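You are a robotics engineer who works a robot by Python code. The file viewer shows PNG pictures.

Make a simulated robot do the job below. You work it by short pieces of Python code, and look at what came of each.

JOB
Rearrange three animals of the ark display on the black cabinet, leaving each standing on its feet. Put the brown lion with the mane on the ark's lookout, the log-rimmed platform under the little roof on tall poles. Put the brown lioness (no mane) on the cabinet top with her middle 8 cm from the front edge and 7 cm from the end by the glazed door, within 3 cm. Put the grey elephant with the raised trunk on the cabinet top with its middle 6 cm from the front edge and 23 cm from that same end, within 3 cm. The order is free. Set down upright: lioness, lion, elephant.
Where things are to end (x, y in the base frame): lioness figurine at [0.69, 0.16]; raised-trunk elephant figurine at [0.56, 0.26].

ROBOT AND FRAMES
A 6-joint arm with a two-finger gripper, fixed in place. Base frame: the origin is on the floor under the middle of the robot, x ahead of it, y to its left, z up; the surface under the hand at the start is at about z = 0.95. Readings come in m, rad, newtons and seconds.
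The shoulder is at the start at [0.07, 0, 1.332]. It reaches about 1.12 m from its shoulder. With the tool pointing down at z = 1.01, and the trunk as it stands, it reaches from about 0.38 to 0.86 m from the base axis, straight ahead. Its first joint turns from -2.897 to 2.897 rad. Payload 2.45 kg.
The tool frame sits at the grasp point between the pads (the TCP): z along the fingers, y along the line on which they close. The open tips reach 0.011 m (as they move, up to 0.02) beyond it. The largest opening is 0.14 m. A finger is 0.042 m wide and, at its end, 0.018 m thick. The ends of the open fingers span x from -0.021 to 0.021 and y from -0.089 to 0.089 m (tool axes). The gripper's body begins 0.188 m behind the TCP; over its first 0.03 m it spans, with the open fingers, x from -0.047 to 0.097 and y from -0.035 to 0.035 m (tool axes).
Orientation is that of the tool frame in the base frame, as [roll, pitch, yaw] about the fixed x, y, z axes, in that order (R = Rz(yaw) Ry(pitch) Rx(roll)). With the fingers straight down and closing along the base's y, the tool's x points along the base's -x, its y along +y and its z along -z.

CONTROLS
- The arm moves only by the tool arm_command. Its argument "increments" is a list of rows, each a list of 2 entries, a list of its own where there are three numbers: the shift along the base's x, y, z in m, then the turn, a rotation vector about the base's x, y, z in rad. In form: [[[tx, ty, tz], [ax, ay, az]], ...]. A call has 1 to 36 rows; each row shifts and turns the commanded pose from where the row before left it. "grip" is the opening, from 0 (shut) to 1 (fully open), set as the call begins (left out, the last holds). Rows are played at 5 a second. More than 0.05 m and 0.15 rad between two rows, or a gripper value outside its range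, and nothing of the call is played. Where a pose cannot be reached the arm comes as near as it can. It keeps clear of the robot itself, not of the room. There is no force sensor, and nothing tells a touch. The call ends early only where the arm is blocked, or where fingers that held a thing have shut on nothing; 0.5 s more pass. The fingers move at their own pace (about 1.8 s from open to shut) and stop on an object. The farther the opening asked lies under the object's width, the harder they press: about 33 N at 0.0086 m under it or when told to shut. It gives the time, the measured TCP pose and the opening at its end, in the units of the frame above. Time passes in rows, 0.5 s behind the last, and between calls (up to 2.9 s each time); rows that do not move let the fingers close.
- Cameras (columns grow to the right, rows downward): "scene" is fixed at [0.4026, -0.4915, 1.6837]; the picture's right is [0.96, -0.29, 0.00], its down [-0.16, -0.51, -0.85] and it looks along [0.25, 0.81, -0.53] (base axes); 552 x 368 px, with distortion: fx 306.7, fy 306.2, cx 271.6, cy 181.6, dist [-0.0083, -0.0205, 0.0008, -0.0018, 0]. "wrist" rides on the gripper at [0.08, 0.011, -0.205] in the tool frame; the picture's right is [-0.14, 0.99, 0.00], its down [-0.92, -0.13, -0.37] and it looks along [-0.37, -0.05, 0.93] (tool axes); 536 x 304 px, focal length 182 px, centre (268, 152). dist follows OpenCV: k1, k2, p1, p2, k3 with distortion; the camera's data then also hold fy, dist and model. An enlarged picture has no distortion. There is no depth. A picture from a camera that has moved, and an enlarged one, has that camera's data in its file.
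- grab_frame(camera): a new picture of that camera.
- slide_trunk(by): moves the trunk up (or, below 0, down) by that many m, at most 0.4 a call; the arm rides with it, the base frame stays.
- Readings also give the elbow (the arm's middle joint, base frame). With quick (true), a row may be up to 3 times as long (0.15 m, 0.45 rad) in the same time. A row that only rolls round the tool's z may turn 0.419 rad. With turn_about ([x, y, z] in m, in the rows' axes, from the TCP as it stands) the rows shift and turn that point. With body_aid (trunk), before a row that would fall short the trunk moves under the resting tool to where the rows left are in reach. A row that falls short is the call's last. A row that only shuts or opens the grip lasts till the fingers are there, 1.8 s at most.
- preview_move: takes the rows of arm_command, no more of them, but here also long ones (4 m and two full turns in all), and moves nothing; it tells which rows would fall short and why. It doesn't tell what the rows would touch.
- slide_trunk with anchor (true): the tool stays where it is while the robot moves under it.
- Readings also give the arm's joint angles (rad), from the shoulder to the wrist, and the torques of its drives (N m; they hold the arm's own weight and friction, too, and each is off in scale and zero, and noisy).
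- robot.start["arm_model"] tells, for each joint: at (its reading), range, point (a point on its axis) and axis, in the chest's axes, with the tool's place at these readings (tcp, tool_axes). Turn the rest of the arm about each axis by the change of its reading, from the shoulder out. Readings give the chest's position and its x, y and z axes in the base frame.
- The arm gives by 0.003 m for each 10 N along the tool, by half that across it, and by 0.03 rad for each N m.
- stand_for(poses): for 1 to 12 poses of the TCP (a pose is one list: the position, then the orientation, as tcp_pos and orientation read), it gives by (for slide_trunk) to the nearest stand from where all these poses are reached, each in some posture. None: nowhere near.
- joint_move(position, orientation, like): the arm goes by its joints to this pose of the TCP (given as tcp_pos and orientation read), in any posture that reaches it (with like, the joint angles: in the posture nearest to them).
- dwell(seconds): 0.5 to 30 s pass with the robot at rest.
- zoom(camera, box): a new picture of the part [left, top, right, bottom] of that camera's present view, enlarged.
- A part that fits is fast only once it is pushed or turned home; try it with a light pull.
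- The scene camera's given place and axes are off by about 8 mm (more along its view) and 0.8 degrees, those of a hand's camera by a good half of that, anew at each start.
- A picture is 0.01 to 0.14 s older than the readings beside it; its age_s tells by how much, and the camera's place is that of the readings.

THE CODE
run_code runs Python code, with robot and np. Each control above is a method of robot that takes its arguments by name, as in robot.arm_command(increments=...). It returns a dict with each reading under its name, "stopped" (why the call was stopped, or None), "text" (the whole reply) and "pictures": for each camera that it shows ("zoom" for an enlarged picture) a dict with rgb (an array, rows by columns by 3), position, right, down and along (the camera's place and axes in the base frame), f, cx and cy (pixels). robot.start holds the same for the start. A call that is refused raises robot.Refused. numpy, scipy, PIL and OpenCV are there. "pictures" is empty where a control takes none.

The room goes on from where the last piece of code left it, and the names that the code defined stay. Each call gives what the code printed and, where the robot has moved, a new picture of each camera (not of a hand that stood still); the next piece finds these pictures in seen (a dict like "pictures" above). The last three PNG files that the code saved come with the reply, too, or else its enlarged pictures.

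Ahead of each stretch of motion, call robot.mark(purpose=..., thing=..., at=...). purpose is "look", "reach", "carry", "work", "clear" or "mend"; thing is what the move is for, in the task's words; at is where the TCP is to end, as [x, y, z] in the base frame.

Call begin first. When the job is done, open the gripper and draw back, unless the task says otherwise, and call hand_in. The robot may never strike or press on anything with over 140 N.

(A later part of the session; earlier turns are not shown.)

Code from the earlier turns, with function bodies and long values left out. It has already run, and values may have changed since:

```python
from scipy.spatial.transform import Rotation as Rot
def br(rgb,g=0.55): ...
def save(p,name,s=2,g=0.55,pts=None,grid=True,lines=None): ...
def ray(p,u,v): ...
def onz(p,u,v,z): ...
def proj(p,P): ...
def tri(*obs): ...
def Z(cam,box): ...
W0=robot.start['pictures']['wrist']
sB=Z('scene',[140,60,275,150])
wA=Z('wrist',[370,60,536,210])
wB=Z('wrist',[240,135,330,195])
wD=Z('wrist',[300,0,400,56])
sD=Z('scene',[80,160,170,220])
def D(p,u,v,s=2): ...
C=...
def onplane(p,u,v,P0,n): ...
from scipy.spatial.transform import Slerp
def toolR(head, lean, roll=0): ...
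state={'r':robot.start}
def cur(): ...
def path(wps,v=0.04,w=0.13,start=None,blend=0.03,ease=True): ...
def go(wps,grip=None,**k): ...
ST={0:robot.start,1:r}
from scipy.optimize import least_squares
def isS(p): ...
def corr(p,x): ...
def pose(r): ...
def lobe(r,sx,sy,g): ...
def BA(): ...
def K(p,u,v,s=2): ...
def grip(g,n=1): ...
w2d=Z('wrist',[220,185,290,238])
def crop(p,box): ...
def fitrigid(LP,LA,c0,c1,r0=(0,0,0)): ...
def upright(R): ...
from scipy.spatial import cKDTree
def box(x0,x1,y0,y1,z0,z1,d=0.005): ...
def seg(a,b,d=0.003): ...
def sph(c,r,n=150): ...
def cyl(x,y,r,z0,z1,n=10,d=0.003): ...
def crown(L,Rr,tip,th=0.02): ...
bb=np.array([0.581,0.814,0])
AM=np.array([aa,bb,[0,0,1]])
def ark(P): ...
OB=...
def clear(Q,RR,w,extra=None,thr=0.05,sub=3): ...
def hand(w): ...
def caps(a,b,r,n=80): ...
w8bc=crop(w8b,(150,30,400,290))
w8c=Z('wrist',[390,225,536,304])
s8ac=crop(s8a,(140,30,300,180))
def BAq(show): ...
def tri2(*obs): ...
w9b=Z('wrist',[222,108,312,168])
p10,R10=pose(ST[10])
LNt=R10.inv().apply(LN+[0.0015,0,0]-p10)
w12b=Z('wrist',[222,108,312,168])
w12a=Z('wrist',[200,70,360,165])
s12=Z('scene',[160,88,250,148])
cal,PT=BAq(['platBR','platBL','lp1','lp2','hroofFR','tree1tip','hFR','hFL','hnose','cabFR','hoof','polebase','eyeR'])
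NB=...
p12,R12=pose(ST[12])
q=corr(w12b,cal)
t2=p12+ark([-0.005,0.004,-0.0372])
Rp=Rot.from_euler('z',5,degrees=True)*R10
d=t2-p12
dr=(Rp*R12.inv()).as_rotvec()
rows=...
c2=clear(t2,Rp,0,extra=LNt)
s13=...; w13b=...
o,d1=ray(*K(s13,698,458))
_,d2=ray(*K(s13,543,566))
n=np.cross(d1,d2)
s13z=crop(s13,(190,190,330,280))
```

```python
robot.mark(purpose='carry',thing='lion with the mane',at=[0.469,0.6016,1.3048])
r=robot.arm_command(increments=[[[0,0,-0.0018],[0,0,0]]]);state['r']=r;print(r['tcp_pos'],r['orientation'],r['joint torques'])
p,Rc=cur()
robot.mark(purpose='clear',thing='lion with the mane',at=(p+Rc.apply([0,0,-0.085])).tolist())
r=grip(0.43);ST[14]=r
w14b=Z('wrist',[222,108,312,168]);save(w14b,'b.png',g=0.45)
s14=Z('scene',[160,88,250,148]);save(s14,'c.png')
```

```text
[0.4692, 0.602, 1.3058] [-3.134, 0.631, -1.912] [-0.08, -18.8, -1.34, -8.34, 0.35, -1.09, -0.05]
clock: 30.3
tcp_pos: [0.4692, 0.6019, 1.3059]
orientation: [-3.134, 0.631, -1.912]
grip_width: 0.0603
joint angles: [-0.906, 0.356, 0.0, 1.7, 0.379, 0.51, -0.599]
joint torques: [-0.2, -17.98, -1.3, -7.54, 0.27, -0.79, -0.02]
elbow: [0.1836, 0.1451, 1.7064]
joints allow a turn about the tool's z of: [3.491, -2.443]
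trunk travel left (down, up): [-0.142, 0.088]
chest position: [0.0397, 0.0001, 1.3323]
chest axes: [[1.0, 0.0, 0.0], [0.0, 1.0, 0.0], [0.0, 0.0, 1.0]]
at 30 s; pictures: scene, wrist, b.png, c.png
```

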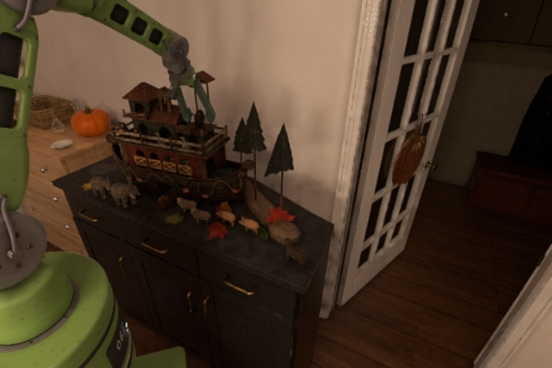

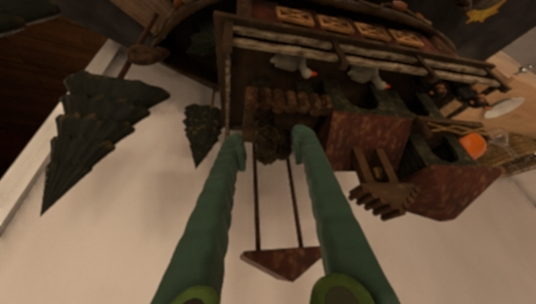

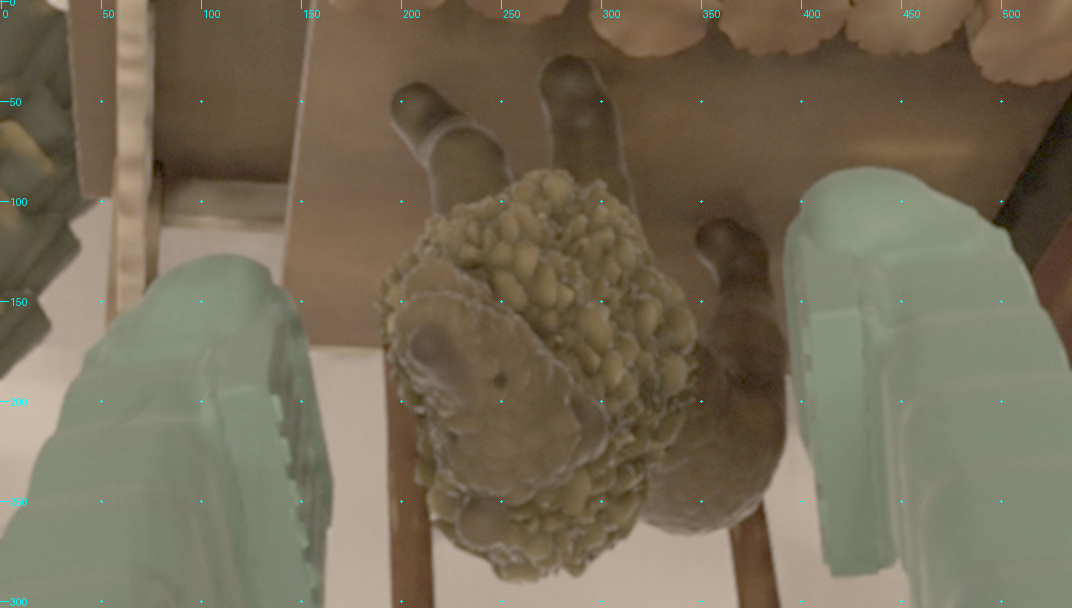

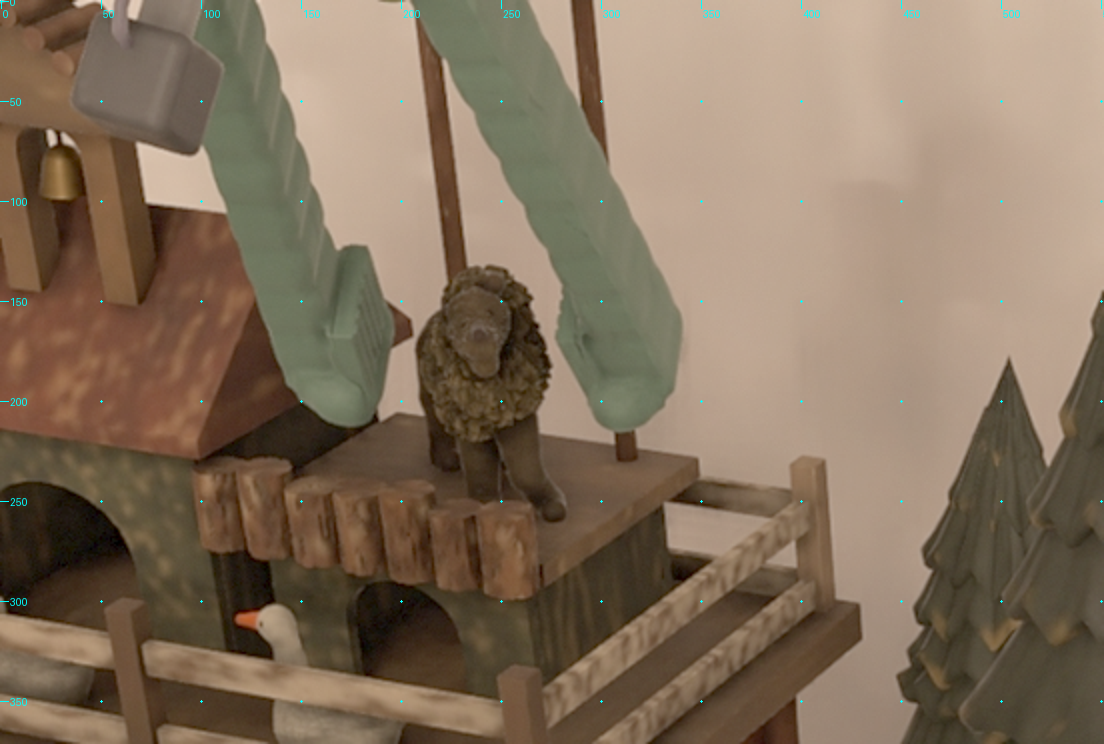

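```python
s14a=Z('scene',[60,105,200,215]);save(s14a,'a.png',g=0.5)
w14a=Z('wrist',[380,0,536,110]);save(w14a,'b.png',g=0.45)
save(crop(W0,(300,0,536,130)),'c.png',s=5,g=0.45)
for nm,uv in {'FR':(562,558),'FL':(662,517),'RR':(483,535),'oFR':(299,446),'oFL':(360,405),'oRR':(202,416)}.items(): 
    P=onz(*K(sD,*uv),0.95);print('el',nm,P,AM@P)
for k in['tuskR','tuskL','trunk','ramp']: print(k,PT[k],AM@PT[k])
for k,v in {'earLtop':[K(sD,612,258),K(wD,750,57)],'bead':[K(sD,736,247),K(wD,767,243)],'bead2':[K(sD,607,229),K(wD,937,28)],'head':[K(sD,620,350),K(wD,570,130)],'eye':[K(sD,602,382),K(wD,508,125)]}.items():
    P,e=tri(*v);print(k,P,AM@P,e)
```

```text
el FR [0.143 0.636 0.95 ] [-0.2532  0.6008  0.95  ]
el FL [0.1726 0.6517 0.95  ] [-0.2382  0.6308  0.95  ]
el RR [0.1167 0.6571 0.95  ] [-0.2868  0.6027  0.95  ]
el oFR [0.0506 0.7306 0.95  ] [-0.3833  0.6241  0.95  ]
el oFL [0.067  0.7523 0.95  ] [-0.3826  0.6513  0.95  ]
el oRR [0.0157 0.7599 0.95  ] [-0.4287  0.6276  0.95  ]
tuskR [0.1932 0.5963 1.0035] [-0.1892  0.5977  1.0035]
tuskL [0.2105 0.6171 1.0033] [-0.1871  0.6246  1.0033]
trunk [0.1991 0.6078 1.0483] [-0.1911  0.6104  1.0483]
ramp [0.2411 0.5905 0.9664] [-0.1469  0.6208  0.9664]
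earLtop [0.1741 0.6665 1.0426] [-0.2456  0.6437  1.0426] [0.0017, 0.0017]
bead [0.2116 0.6784 1.0337] [-0.2219  0.6752  1.0337] [0.0004, 0.0004]
bead2 [0.1661 0.7259 1.0207] [-0.2866  0.6874  1.0207] [0.0013, 0.0013]
head [0.1791 0.6262 1.0311] [-0.2181  0.6138  1.0311] [0.0001, 0.0001]
eye [0.175  0.6106 1.0296] [-0.2122  0.5987  1.0296] [0.0004, 0.0004]
at 30 s; pictures: a.png, b.png, c.png
```

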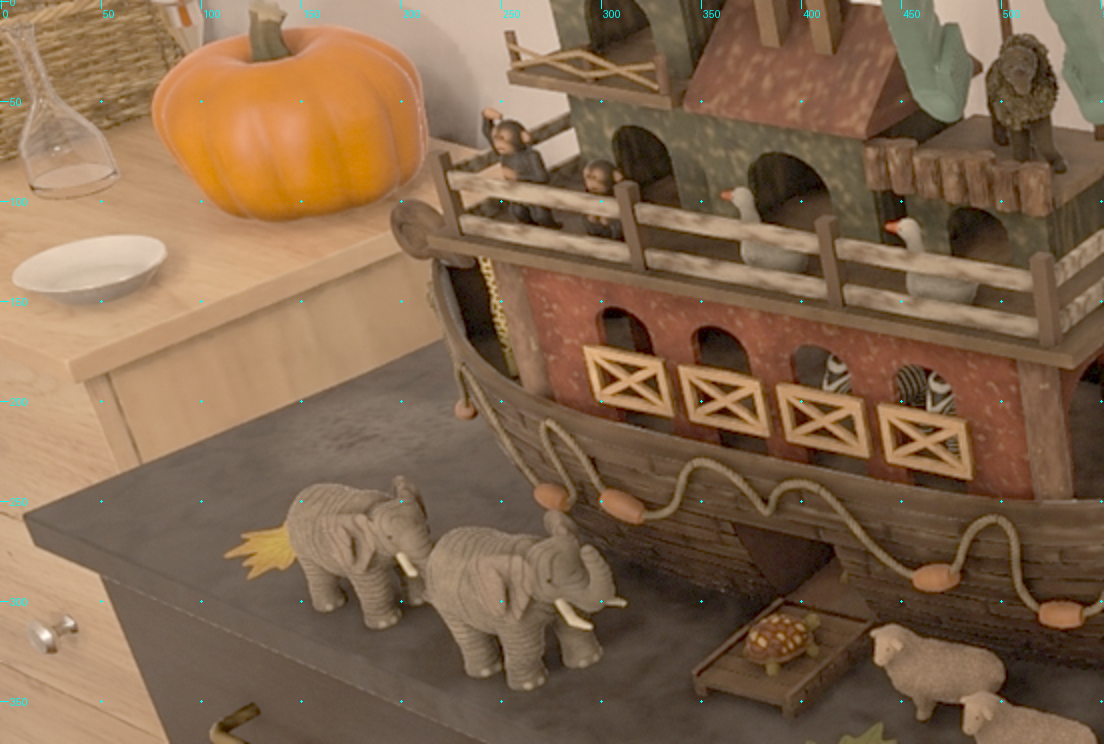

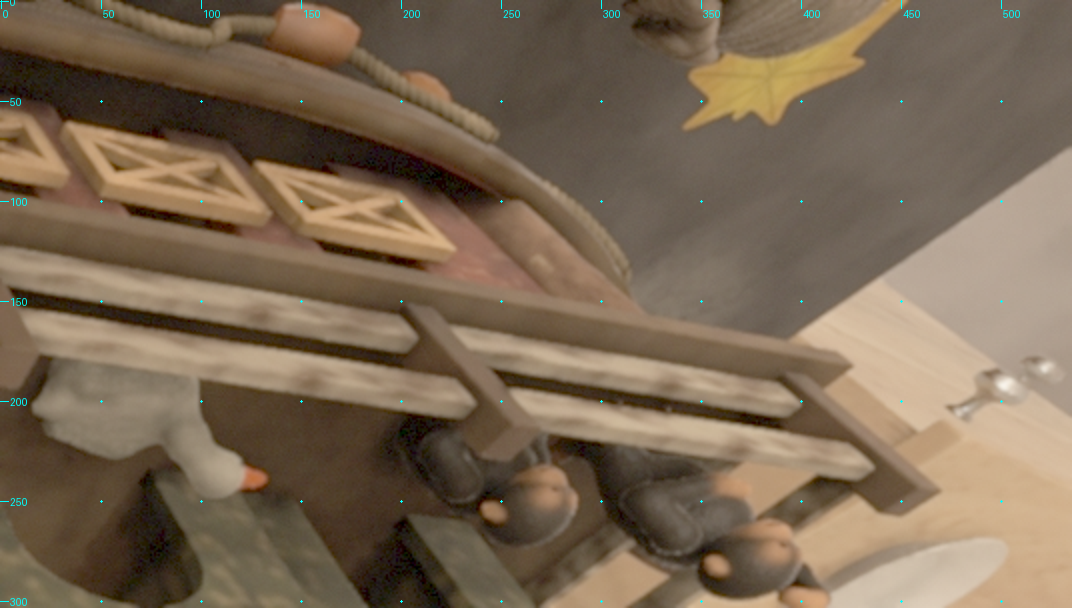

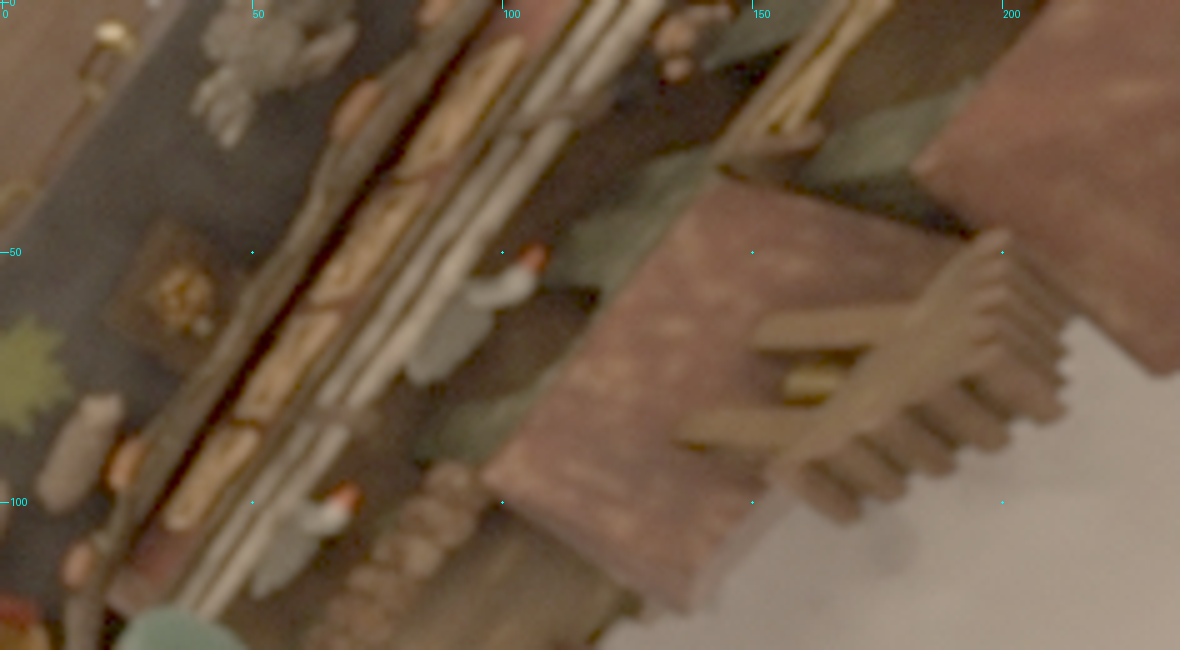

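```python
Wc=crop(W0,(300,0,536,130))
for k,v in {'deckFL':[K(s14a,428,237),K(w14a,850,367)],'postFL':[K(s14a,438,155),K(w14a,912,502)],'post2':[K(s14a,627,184),K(w14a,512,443)],'ropeTop':[K(sD,598,90),K(w14a,493,133)],'ropeTop2':[K(sD,865,167),K(wD,680,445)],'roofT':[K(sB,72,347),K(Wc,913,170,5)],'balc':[K(s14a,670,100),K(Wc,718,160,5)],'bead':[K(sD,736,247),K(wD,767,243),K(w14a,315,35)]}.items():
    P,e=tri(*v);print(k,P,AM@P,e)
for uv in[(930,170),(1050,20),(800,350)]:
    print('rim',AM@onz(*K(wD,*uv),1.075))
for nm,uv in {'backtop':(470,286),'rump':(382,360),'earRtop':(470,340),'earRrear':(458,360),'belly':(490,475)}.items(): print(nm,AM@onplane(*K(sD,*uv),ark([0,0.617 if nm in('backtop',) else 0.585 if 'ear' in nm else 0.605,0]),bb))
```

```text
deckFL [0.1329 0.7445 1.1912] [-0.3244  0.6832  1.1912] [0.0006, 0.0006]
postFL [0.1505 0.7409 1.2414] [-0.3079  0.6905  1.2414] [0.001, 0.001]
post2 [0.2561 0.6606 1.2434] [-0.1753  0.6865  1.2434] [0.0004, 0.0004]
ropeTop [0.1769 0.7055 1.0841] [-0.2659  0.6771  1.0841] [0.0006, 0.0006]
ropeTop2 [0.2613 0.6363 1.0798] [-0.157   0.6697  1.0798] [0.0002, 0.0002]
roofT [0.3017 0.6825 1.3445] [-0.151   0.7309  1.3445] [0.0008, 0.0008]
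balc [0.2852 0.6777 1.2822] [-0.1616  0.7174  1.2822] [0.0002, 0.0002]
bead [0.2113 0.6777 1.0346] [-0.2217  0.6744  1.0346] [0.0004, 0.0009, 0.001]
rim [-0.2342  0.6883  1.075 ]
rim [-0.2708  0.6935  1.075 ]
rim [-0.1896  0.6848  1.075 ]
backtop [-0.2768  0.6171  1.0409]
rump [-0.31    0.6051  1.0127]
earRtop [-0.2467  0.5851  1.0461]
earRrear [-0.2541  0.5851  1.037 ]
belly [-0.2786  0.6051  0.9745]
at 30 s; pictures: none, as the robot has not moved
```

```python
p,Rc=cur()
OB['lionP']=p+Rc.apply(LNt)
OB['deck']=ark(box(-0.326,0.09,0.676,0.86,1.18,1.245))
OB['tower']=ark(box(-0.29,-0.15,0.715,0.85,1.245,1.40))
hb=[(-0.36,0.71),(-0.30,0.684),(-0.266,0.674),(-0.22,0.669),(-0.157,0.666),(0.0,0.664),(0.07,0.674)]
OB['hullL']=ark(np.concatenate([seg((*a,z),(*b,z)) for a,b in zip(hb,hb[1:]) for z in np.arange(1.015,1.096,0.004)]))
TR={k:cKDTree(v) for k,v in OB.items()}
R3=toolR(-37,0,3);print(R3.as_matrix()[:,2]@AM.T)
g3=ark([-0.283,0.617,1.013]);pre3=ark([-0.283,0.602,1.115]);print(g3,pre3)
wps=[(p+Rc.apply([0,0,-0.085]),Rc),(ark([-0.05,0.60,1.36]),Slerp([0,1],Rot.concatenate([Rc,R3]))(0.4)),(ark([-0.265,0.59,1.19]),R3),(pre3,R3)]
rows,Q,RR=path(wps,v=[0.02,0.04,0.04,0.03]);print(Q@AM.T);print(clear(Q[:6],RR[:6],0.06),clear(Q[5:],RR[5:],0.072))
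print(robot.preview_move(increments=rows)['text'])
```

```text
[ 0.0014  0.0523 -0.9986]
[0.1281 0.6667 1.013 ] [0.1194 0.6545 1.115 ]
[[ 0.0322  0.7626  1.3059]
 [ 0.0338  0.7569  1.314 ]
 [ 0.0369  0.7455  1.3301]
 [ 0.04    0.7341  1.3462]
 [ 0.0428  0.7226  1.3621]
 [ 0.0363  0.7055  1.3709]
 [ 0.0176  0.6809  1.3703]
 [-0.0048  0.6542  1.3669]
 [-0.0271  0.6274  1.3635]
 [-0.0516  0.6065  1.3551]
 [-0.0806  0.5987  1.3358]
 [-0.1119  0.5972  1.3111]
 [-0.1432  0.5958  1.2863]
 [-0.1745  0.5943  1.2616]
 [-0.2058  0.5928  1.2368]
 [-0.2371  0.5914  1.2121]
 [-0.261   0.5918  1.1861]
 [-0.2727  0.5952  1.1582]
 [-0.2796  0.5998  1.1294]
 [-0.283   0.6021  1.115 ]]
{'poles': (0.0254, 0.0), 'house': (0.025, 0.0), 'rim': (0.0081, 0.0), 'deck': (0.0336, 0.0), 'lionP': (0.0077, 1.0)} {'lionP': (0.0323, 0.3), 'deck': (0.0209, 8.7), 'hullL': (0.017, 14.0)}
would fall short: row 10, 11, 12, 13, 14, 15, 16, 17, 18, 19 (row 10: the arm would meet the robot's body; short by 0.029 m and 0.087 rad; another posture of the arm reaches the last pose; with body_aid the robot looks for a place from which the rows are in reach)
at 30 s; pictures: scene, wrist
```

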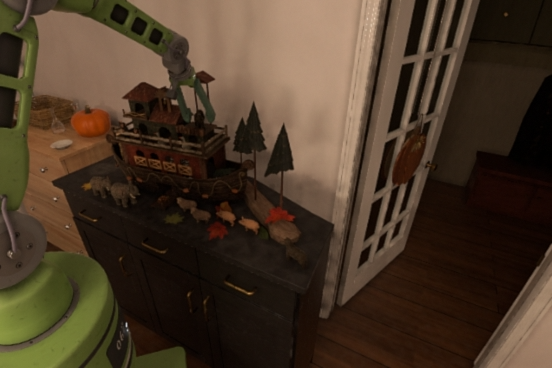

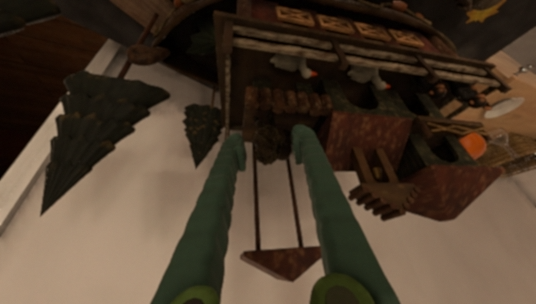

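```python
def P6(P,R): return list(map(float,P))+R.as_euler('xyz').tolist()
print(robot.stand_for(poses=[P6(g3,R3)])['text'])
print(robot.stand_for(poses=[P6(pre3,R3)])['text'])
am=robot.start['arm_model'];chest=np.array(robot.start['chest position'])
def fk(q):
    Rm=np.eye(3);t=np.zeros(3);pts=[]
    for i in range(7):
        ax=np.array(am['axis'][i]);pt=np.array(am['point'][i]);pts.append(Rm@pt+t+chest)
        if not ax.any(): continue
        Ri=Rot.from_rotvec(ax/np.linalg.norm(ax)*(q[i]-am['at'][i])).as_matrix()
        t=t+Rm@(pt-Ri@pt);Rm=Rm@Ri
    return Rm@am['tcp']+t+chest,Rot.from_matrix(Rm@np.array(am['tool_axes']).T),np.array(pts)
def ik(P,R,q0):
    idx=[0,1,3,4,5,6]
    def res(x):
        q=np.zeros(7);q[idx]=x;a,b,_=fk(q);return np.r_[a-P,0.3*(b*R.inv()).as_rotvec()]
    s=least_squares(res,np.array(q0)[idx]);q=np.zeros(7);q[idx]=s.x;return q,s.cost
q=state['r']['joint angles']
for i in range(len(Q)):
    q,c=ik(Q[i],RR[i],q);print(i,np.round(q,2),round(c,6),fk(q)[2][[3,5]].ravel())
```

```text
by: 0.0
by: 0.0
0 [-0.9   0.35  0.    1.7   0.38  0.51 -0.6 ] 0.0 [0.1823 0.1433 1.7084 0.4038 0.4248 1.5643]
1 [-0.9   0.34  0.    1.71  0.38  0.52 -0.6 ] 0.0 [0.1782 0.1371 1.7119 0.4017 0.4193 1.5723]
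2 [-0.89  0.3   0.    1.72  0.37  0.55 -0.59] 0.0 [0.1699 0.1249 1.7184 0.3976 0.4083 1.5885]
3 [-0.89  0.26  0.    1.73  0.36  0.58 -0.58] 0.0 [0.1615 0.1127 1.7241 0.3935 0.3972 1.6046]
4 [-0.88  0.22  0.    1.74  0.35  0.61 -0.58] 0.0 [0.153  0.1008 1.7292 0.3892 0.3862 1.6205]
5 [-0.89  0.18  0.    1.76  0.34  0.63 -0.58] 0.0 [0.1423 0.0894 1.734  0.3774 0.378  1.6315]
6 [-0.91  0.16  0.    1.77  0.31  0.7  -0.66] 0.0 [0.1331 0.0824 1.7371 0.3613 0.3783 1.6397]
7 [-0.95  0.13  0.    1.8   0.28  0.75 -0.71] 0.0 [0.1231 0.0756 1.7398 0.3396 0.3809 1.6449]
8 [-1.    0.1   0.    1.81  0.24  0.8  -0.76] 0.0 [0.1141 0.0696 1.742  0.3163 0.3853 1.6495]
9 [-1.06  0.1   0.    1.82  0.2   0.85 -0.79] 0.0 [0.1093 0.0707 1.7423 0.2929 0.3972 1.6486]
10 [-1.13  0.14  0.    1.81  0.16  0.86 -0.82] 0.0 [0.111  0.0868 1.739  0.2711 0.4225 1.6355]
11 [-1.19  0.2   0.    1.78  0.12  0.87 -0.84] 0.0 [0.1141 0.1128 1.7323 0.2495 0.4553 1.6163]
12 [-1.26  0.27  0.    1.74  0.08  0.89 -0.86] 0.0 [0.1148 0.1414 1.723  0.226  0.4888 1.5963]
13 [-1.33  0.34  0.    1.69  0.05  0.92 -0.89] 0.0 [0.1127 0.1719 1.7108 0.2007 0.5226 1.5754]
14 [-1.39  0.42  0.    1.63  0.02  0.95 -0.92] 0.0 [0.1076 0.2037 1.6953 0.1735 0.5567 1.5536]
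15 [-1.44  0.51  0.    1.55 -0.01  0.99 -0.95] 0.0 [0.0995 0.2359 1.6761 0.1444 0.5907 1.5308]
16 [-1.49  0.59  0.    1.48 -0.03  1.03 -0.99] 0.0 [0.0917 0.265  1.6548 0.1213 0.6199 1.5057]
17 [-1.5   0.64  0.    1.47 -0.03  0.99 -0.98] 0.0 [0.0893 0.2806 1.6414 0.1137 0.6295 1.4777]
18 [-1.51  0.69  0.    1.46 -0.04  0.94 -0.97] 0.0 [0.0887 0.2955 1.6273 0.1108 0.6372 1.4489]
19 [-1.51  0.72  0.    1.46 -0.04  0.92 -0.97] 0.0 [0.0884 0.3029 1.6197 0.1093 0.6411 1.4346]
at 30 s; pictures: scene, wrist
```

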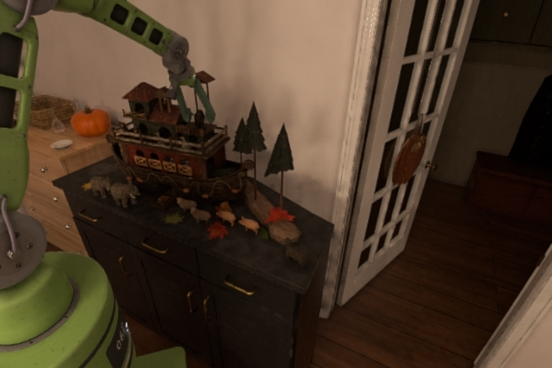

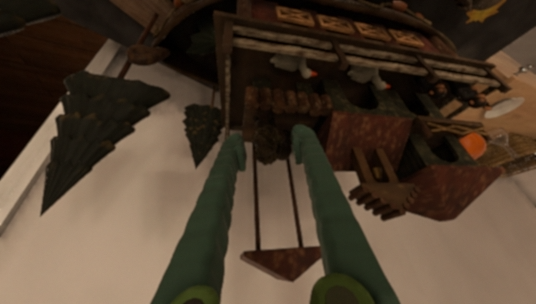

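```python
def rows_from(Ps,Rs):
    p0,R0=cur();Ps=[p0]+list(Ps);Rs=[R0]+list(Rs)
    return [[(np.array(Ps[i+1])-Ps[i]).tolist(),(Rs[i+1]*Rs[i].inv()).as_rotvec().tolist()] for i in range(len(Ps)-1)]
qc=np.array(state['r']['joint angles'])
for j2 in(0.1,0.25,0.4,0.6,0.8,1.0):
    qs=[];q=qc.copy();q[1]=j2;q[3]=1.7-(j2-0.35)*0.8
    qs.append(q.copy())
    for j1 in np.arange(-0.95,-1.66,-0.05): q[0]=j1;qs.append(q.copy())
    F=[fk(q) for q in qs]
    print(j2,robot.preview_move(increments=rows_from([f[0] for f in F],[f[1] for f in F]))['text'])
```

```text
0.1 would fall short: row 5, 6, 7, 8, 9, 10, 11, 12, 13, 14, 15, 16 (row 5: the arm would meet the robot's body; short by 0.02 m and 0.035 rad; no clear posture reaches the last pose from here; it does with the tool turned by [-0.157, 0.367, 0.332] rad about the base axes; with body_aid the robot looks for a place from which the rows are in reach)
0.25 would fall short: row 12, 13, 14, 15, 16 (row 12: the arm would meet the robot's body; short by 0.021 m and 0.035 rad; no clear posture reaches the last pose from here; it does with the tool turned by [-0.157, 0.384, 0.314] rad about the base axes; with body_aid the robot looks for a place from which the rows are in reach)
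0.4 would fall short: row 13, 14, 15, 16 (row 13: the arm would meet the robot's body; short by 0.037 m and 0.052 rad; no clear posture reaches the last pose from here; it does with the tool turned by [-0.157, 0.401, 0.297] rad about the base axes; with body_aid the robot looks for a place from which the rows are in reach)
0.6 would fall short: row 14, 15, 16 (row 14: the arm would meet the robot's body; short by 0.028 m and 0.035 rad; no clear posture reaches the last pose from here; it does with the tool turned by [-0.157, 0.401, 0.297] rad about the base axes; with body_aid the robot looks for a place from which the rows are in reach)
0.8 would fall short: row 14, 15, 16 (row 14: the arm would meet the robot's body; short by 0.027 m and 0.035 rad; no clear posture reaches the last pose from here; it does with the tool turned by [0.227, 0.436, 0.175] rad about the base axes; with body_aid the robot looks for a place from which the rows are in reach)
1.0 would fall short: row 14, 15, 16 (row 14: the arm would meet the robot's body; short by 0.033 m and 0.035 rad; no clear posture reaches the last pose from here; it does with the tool turned by [0.227, 0.436, 0.157] rad about the base axes; with body_aid the robot looks for a place from which the rows are in reach)
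at 30 s; pictures: scene, wrist
```

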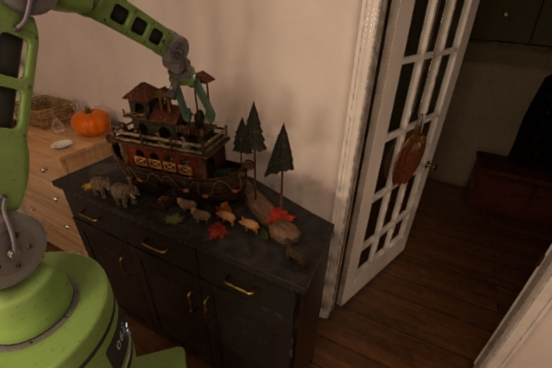

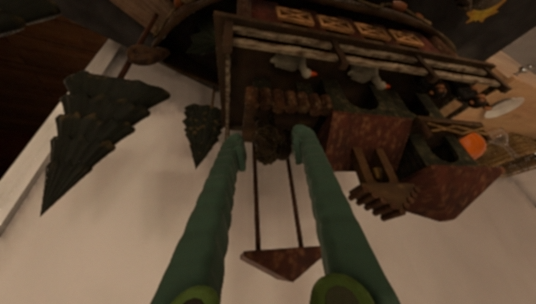

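```python
R3=toolR(-37,8,2)
sl=Slerp([0,1],Rot.concatenate([Rc,R3]))
wps=[(p+Rc.apply([0,0,-0.08]),Rc),(ark([0.005,0.605,1.345]),sl(0.35)),(ark([-0.10,0.585,1.22]),sl(0.72)),(ark([-0.25,0.593,1.155]),R3),(pre3,R3)]
rows,Q,RR=path(wps,v=[0.02,0.04,0.04,0.04,0.03]);print(clear(Q[:6],RR[:6],0.06),clear(Q[4:],RR[4:],0.072))
q=state['r']['joint angles']
for i in range(len(Q)):
    q,c=ik(Q[i],RR[i],q);print(i,np.round(q,2),AM@Q[i])
print(robot.preview_move(increments=rows+[[(g3-pre3).tolist(),[0,0,0]]])['text'])
```

```text
{'poles': (0.0254, 0.0), 'house': (0.025, 0.0), 'rim': (0.0081, 0.0), 'deck': (0.0336, 0.0), 'lionP': (0.0077, 1.0)} {'lionP': (0.0273, 0.0), 'deck': (0.0251, 15.0), 'hullL': (0.0154, 15.0)}
0 [-0.9   0.35  0.    1.7   0.38  0.51 -0.6 ] [0.0322 0.7626 1.3059]
1 [-0.9   0.34  0.    1.71  0.38  0.52 -0.6 ] [0.0337 0.757  1.3138]
2 [-0.89  0.3   0.    1.72  0.37  0.55 -0.59] [0.0368 0.7459 1.3295]
3 [-0.89  0.26  0.    1.73  0.36  0.57 -0.58] [0.0398 0.7348 1.3453]
4 [-0.88  0.22  0.    1.74  0.35  0.6  -0.58] [0.0422 0.7228 1.3601]
5 [-0.88  0.19  0.    1.77  0.36  0.63 -0.63] [0.0392 0.7032 1.3658]
6 [-0.88  0.15  0.    1.81  0.38  0.69 -0.76] [0.0296 0.6746 1.3608]
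7 [-0.88  0.12  0.    1.85  0.38  0.74 -0.87] [0.0189 0.6443 1.3539]
8 [-0.9   0.09  0.    1.89  0.37  0.78 -0.97] [0.0064 0.6173 1.3442]
9 [-0.93  0.1   0.    1.91  0.36  0.78 -1.04] [-0.0129  0.6024  1.3236]
10 [-0.99  0.15  0.    1.92  0.34  0.77 -1.1 ] [-0.0375  0.597   1.2945]
11 [-1.04  0.2   0.    1.92  0.32  0.75 -1.15] [-0.0624  0.5923  1.2648]
12 [-1.1   0.26  0.    1.91  0.29  0.75 -1.19] [-0.088   0.5879  1.236 ]
13 [-1.16  0.32  0.    1.87  0.26  0.75 -1.2 ] [-0.1183  0.5865  1.2133]
14 [-1.23  0.39  0.    1.82  0.22  0.77 -1.19] [-0.1533  0.5879  1.1969]
15 [-1.3   0.45  0.    1.75  0.19  0.8  -1.18] [-0.1891  0.5898  1.1814]
16 [-1.36  0.53  0.    1.66  0.16  0.84 -1.18] [-0.2245  0.5918  1.1657]
17 [-1.41  0.6   0.    1.59  0.14  0.86 -1.18] [-0.2533  0.595   1.1475]
18 [-1.43  0.65  0.    1.55  0.14  0.84 -1.15] [-0.2739  0.5996  1.1261]
19 [-1.44  0.68  0.    1.54  0.14  0.83 -1.14] [-0.283   0.6021  1.115 ]
every row is in reach
at 30 s; pictures: scene, wrist
```

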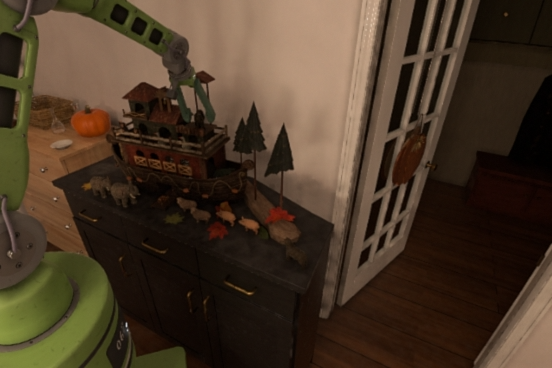

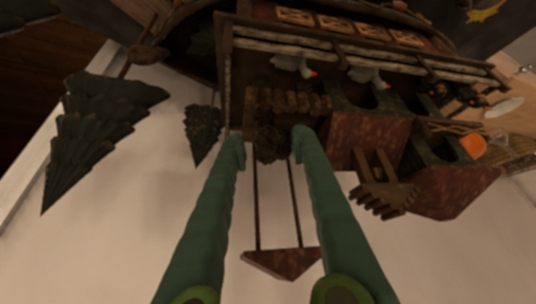

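```python
robot.mark(purpose='clear',thing='lion with the mane',at=Q[4].tolist())
r=robot.arm_command(increments=rows[:4]);state['r']=r;print(r['stopped'],r['tcp_pos'])
if r['stopped'] is None:
    robot.mark(purpose='reach',thing='raised-trunk elephant figurine',at=g3.tolist())
    r=robot.arm_command(increments=rows[4:],grip=0.52);state['r']=r;print(r['text']);ST[15]=r
w15=robot.grab_frame(camera='wrist')['pictures']['wrist'];save(w15,'a.png')
w15a=Z('wrist',[200,65,340,175]);save(w15a,'b.png',g=0.5)
s15=Z('scene',[80,155,170,215]);save(s15,'c.png')
```

```text
None [0.4541, 0.5621, 1.3595]
clock: 35.1
tcp_pos: [0.1211, 0.6514, 1.116]
orientation: [-3.109, 0.137, -0.648]
grip_width: 0.0727
joint angles: [-1.443, 0.679, 0.0, 1.536, 0.138, 0.836, -1.138]
joint torques: [0.1, -23.16, -0.99, -6.45, 0.16, -0.21, -0.04]
elbow: [0.1072, 0.2905, 1.6314]
joints allow a turn about the tool's z of: [4.014, -1.745]
trunk travel left (down, up): [-0.142, 0.088]
chest position: [0.0398, -0.0001, 1.3324]
chest axes: [[1.0, 0.0, -0.0001], [0.0, 1.0, 0.0002], [0.0001, -0.0002, 1.0]]
at 35 s; pictures: scene, wrist, a.png, b.png, c.png
```

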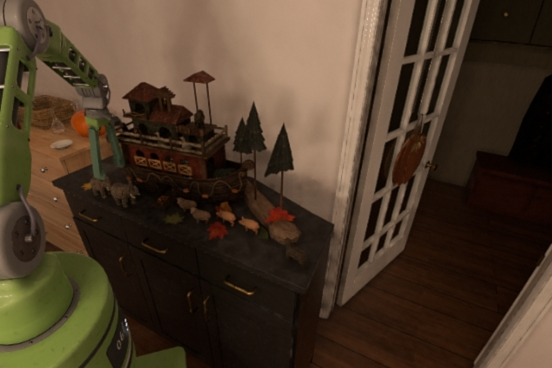

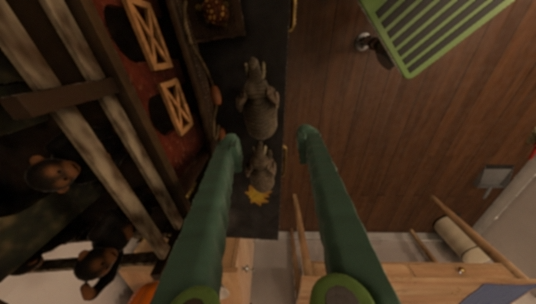

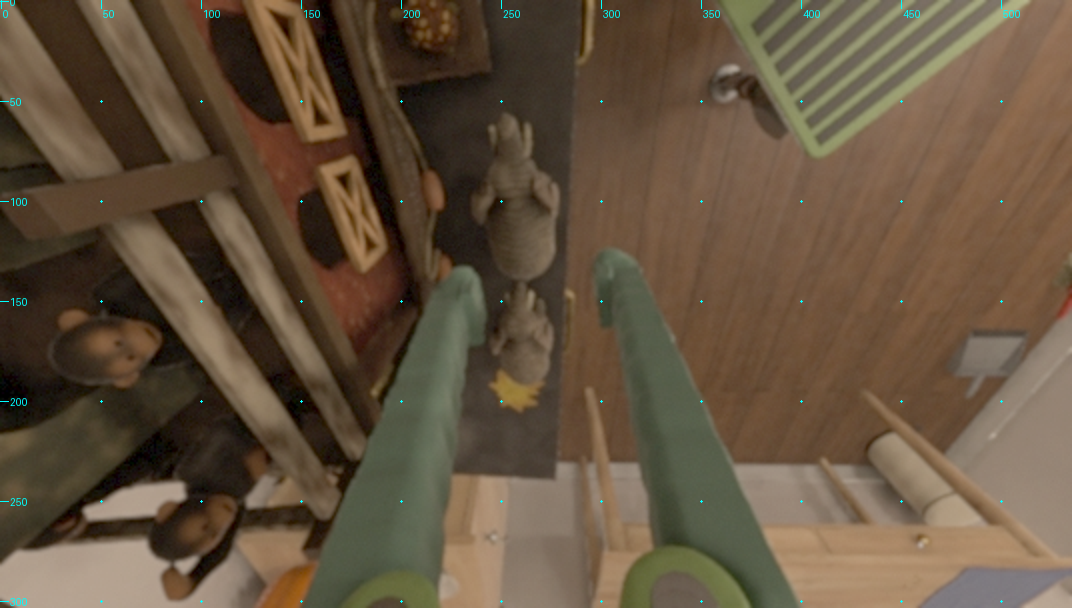

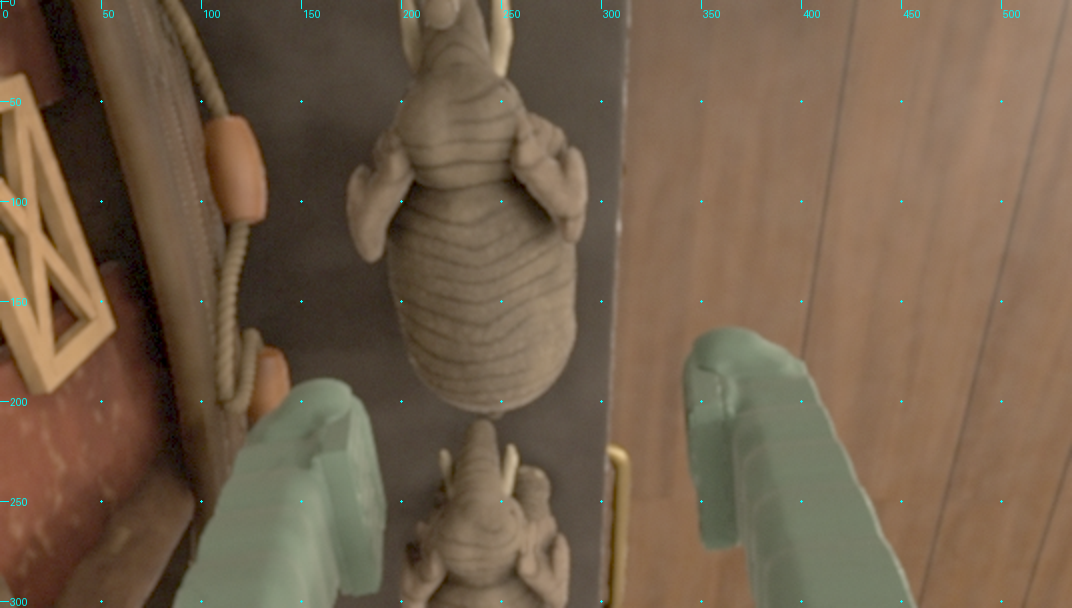

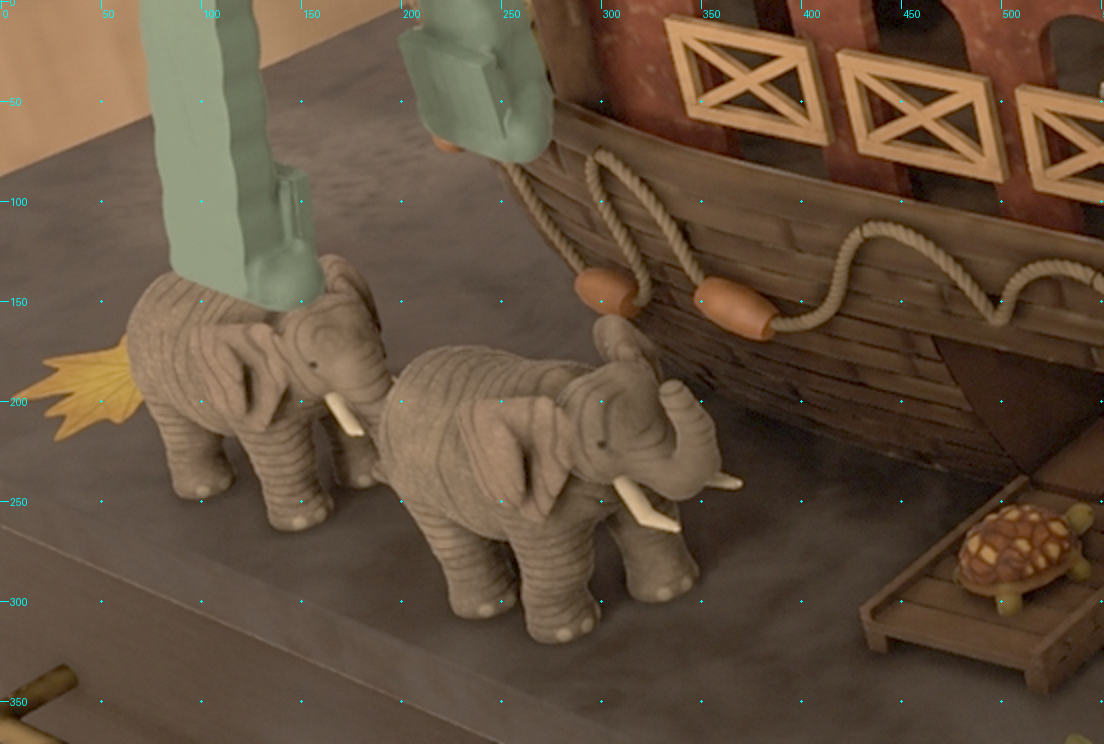

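```python
for a,b in [((388,260),(577,245)),((394,300),(577,290)),((404,345),(574,335))]:
    A=AM@onz(*K(w15a,*a),1.006);B=AM@onz(*K(w15a,*b),1.006);print(A,B,(A+B)/2,np.linalg.norm(A-B))
print('rump',AM@onz(*K(w15a,488,411),1.02),'neck',AM@onz(*K(w15a,466,188),1.035))
print('earL',AM@tri(K(s15,608,320),K(w15a,370,255))[0],'earR',AM@tri(K(s15,468,404),K(w15a,572,236))[0])
print('bead',tri(K(s15,736,309),K(w15a,237,168)),AM@tri(K(s15,736,309),K(w15a,237,168))[0],'rope',AM@tri(K(s15,598,156),K(w15a,235,403))[0])
w15b=Z('wrist',[215,50,305,110]);save(w15b,'a.png')
s15b=Z('scene',[160,88,250,148]);save(s15b,'b.png')
```

```text
[-0.2622  0.644   1.006 ] [-0.2671  0.5846  1.006 ] [-0.2647  0.6143  1.006 ] 0.059642952455062154
[-0.2754  0.6452  1.006 ] [-0.2816  0.5866  1.006 ] [-0.2785  0.6159  1.006 ] 0.058888737988187265
[-0.2911  0.6455  1.006 ] [-0.2966  0.5897  1.006 ] [-0.2938  0.6176  1.006 ] 0.056036442768349286
rump [-0.3126  0.6207  1.02  ] neck [-0.2375  0.6123  1.035 ]
earL [-0.2481  0.6432  1.0416] earR [-0.2519  0.5863  1.0432]
bead (array([0.2107, 0.6772, 1.034 ]), [0.0005, 0.0005]) [-0.2219  0.6737  1.034 ] rope [-0.2701  0.6784  1.0802]
at 35 s; pictures: a.png, b.png
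```

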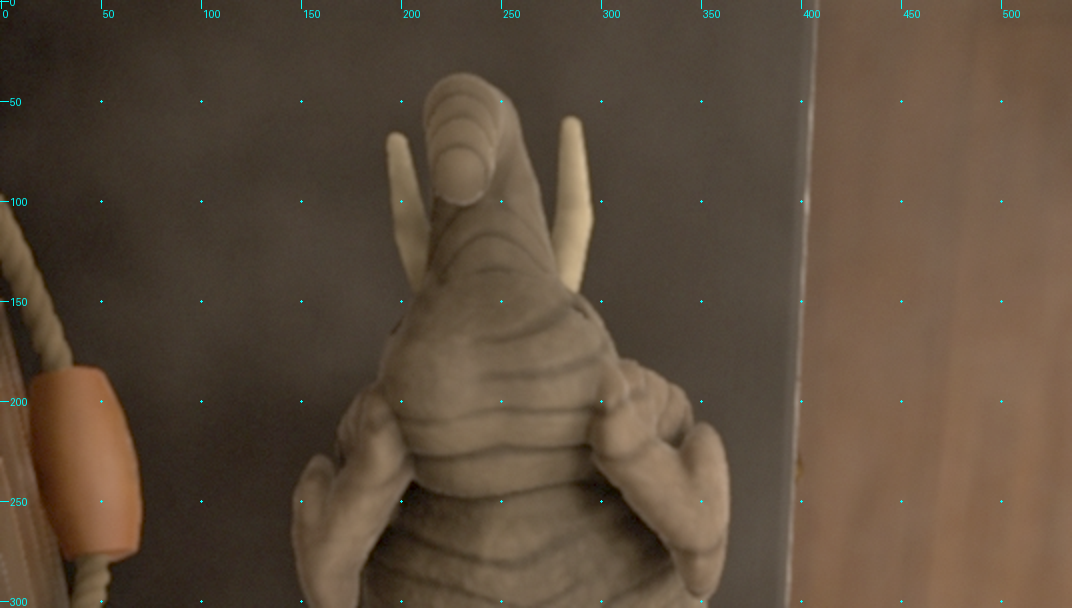

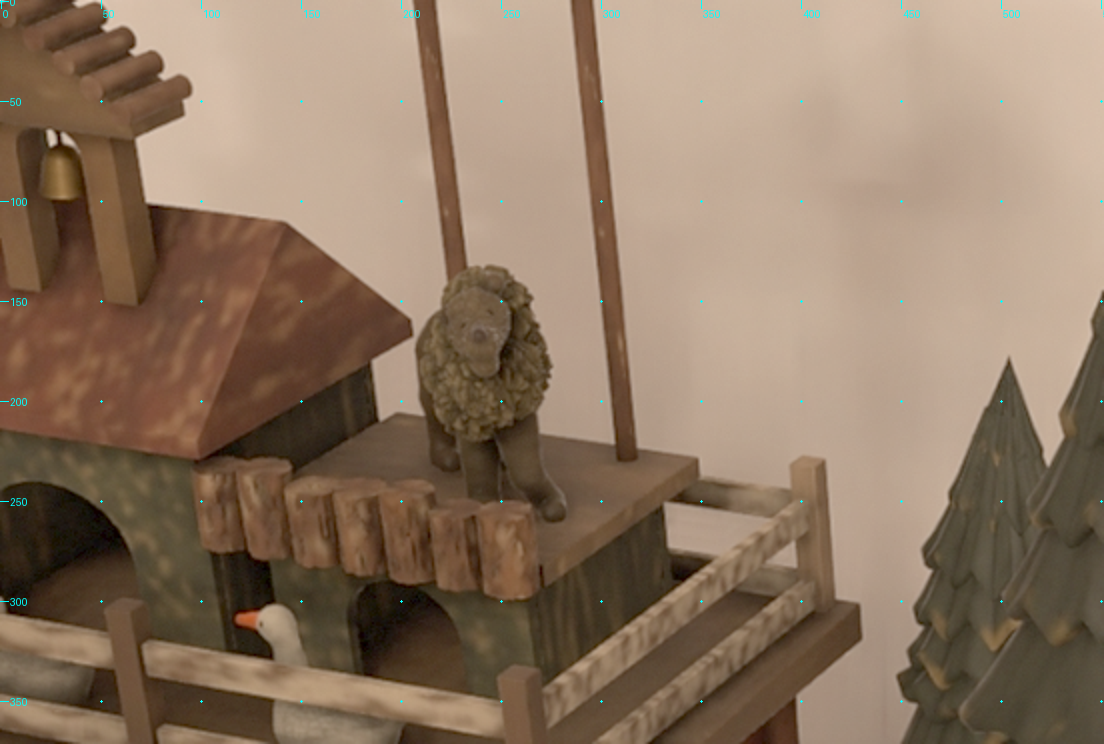

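```python
R3=toolR(-42,8,1)
g3=ark([-0.281,0.6155,1.008])
wps=[(ark([-0.285,0.612,1.072]),R3),(ark([-0.284,0.6155,1.035]),R3),(g3,R3)]
rows,Q,RR=path(wps,v=[0.02,0.015,0.012]);print(clear(Q,RR,0.0727));print(Q@AM.T)
pv=robot.preview_move(increments=rows)['text'];print(pv)
if 'every row' in pv:
    robot.mark(purpose='reach',thing='raised-trunk elephant figurine',at=g3.tolist())
    r=robot.arm_command(increments=rows);state['r']=r;print(r['text']);ST[16]=r
    w16a=Z('wrist',[190,55,350,195]);save(w16a,'b.png',g=0.5,s=3)
    s16=Z('scene',[80,155,170,215]);save(s16,'c.png')
```

```text
{'deck': (0.0205, 4.0), 'hullL': (0.0008, 6.7)}
[[-0.2799  0.6006  1.116 ]
 [-0.2809  0.6028  1.1076]
 [-0.2829  0.6072  1.0907]
 [-0.2843  0.6109  1.0746]
 [-0.2847  0.6132  1.0603]
 [-0.2844  0.6144  1.0471]
 [-0.2838  0.6153  1.0348]
 [-0.2828  0.6156  1.0237]
 [-0.2816  0.6156  1.0132]
 [-0.281   0.6156  1.008 ]]
every row is in reach
clock: 37.2
tcp_pos: [0.1265, 0.6651, 1.0089]
orientation: [-3.125, 0.14, -0.723]
grip_width: 0.0727
joint angles: [-1.435, 0.862, 0.0, 1.506, 0.169, 0.689, -1.108]
joint torques: [-0.51, -24.63, -1.22, -6.2, 0.15, -0.18, 0.09]
elbow: [0.1182, 0.3402, 1.5695]
joints allow a turn about the tool's z of: [4.014, -1.92]
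trunk travel left (down, up): [-0.142, 0.088]
chest position: [0.0397, 0.0001, 1.3323]
chest axes: [[1.0, 0.0, 0.0], [0.0, 1.0, 0.0], [0.0, 0.0, 1.0]]
at 37 s; pictures: scene, wrist, b.png, c.png
```

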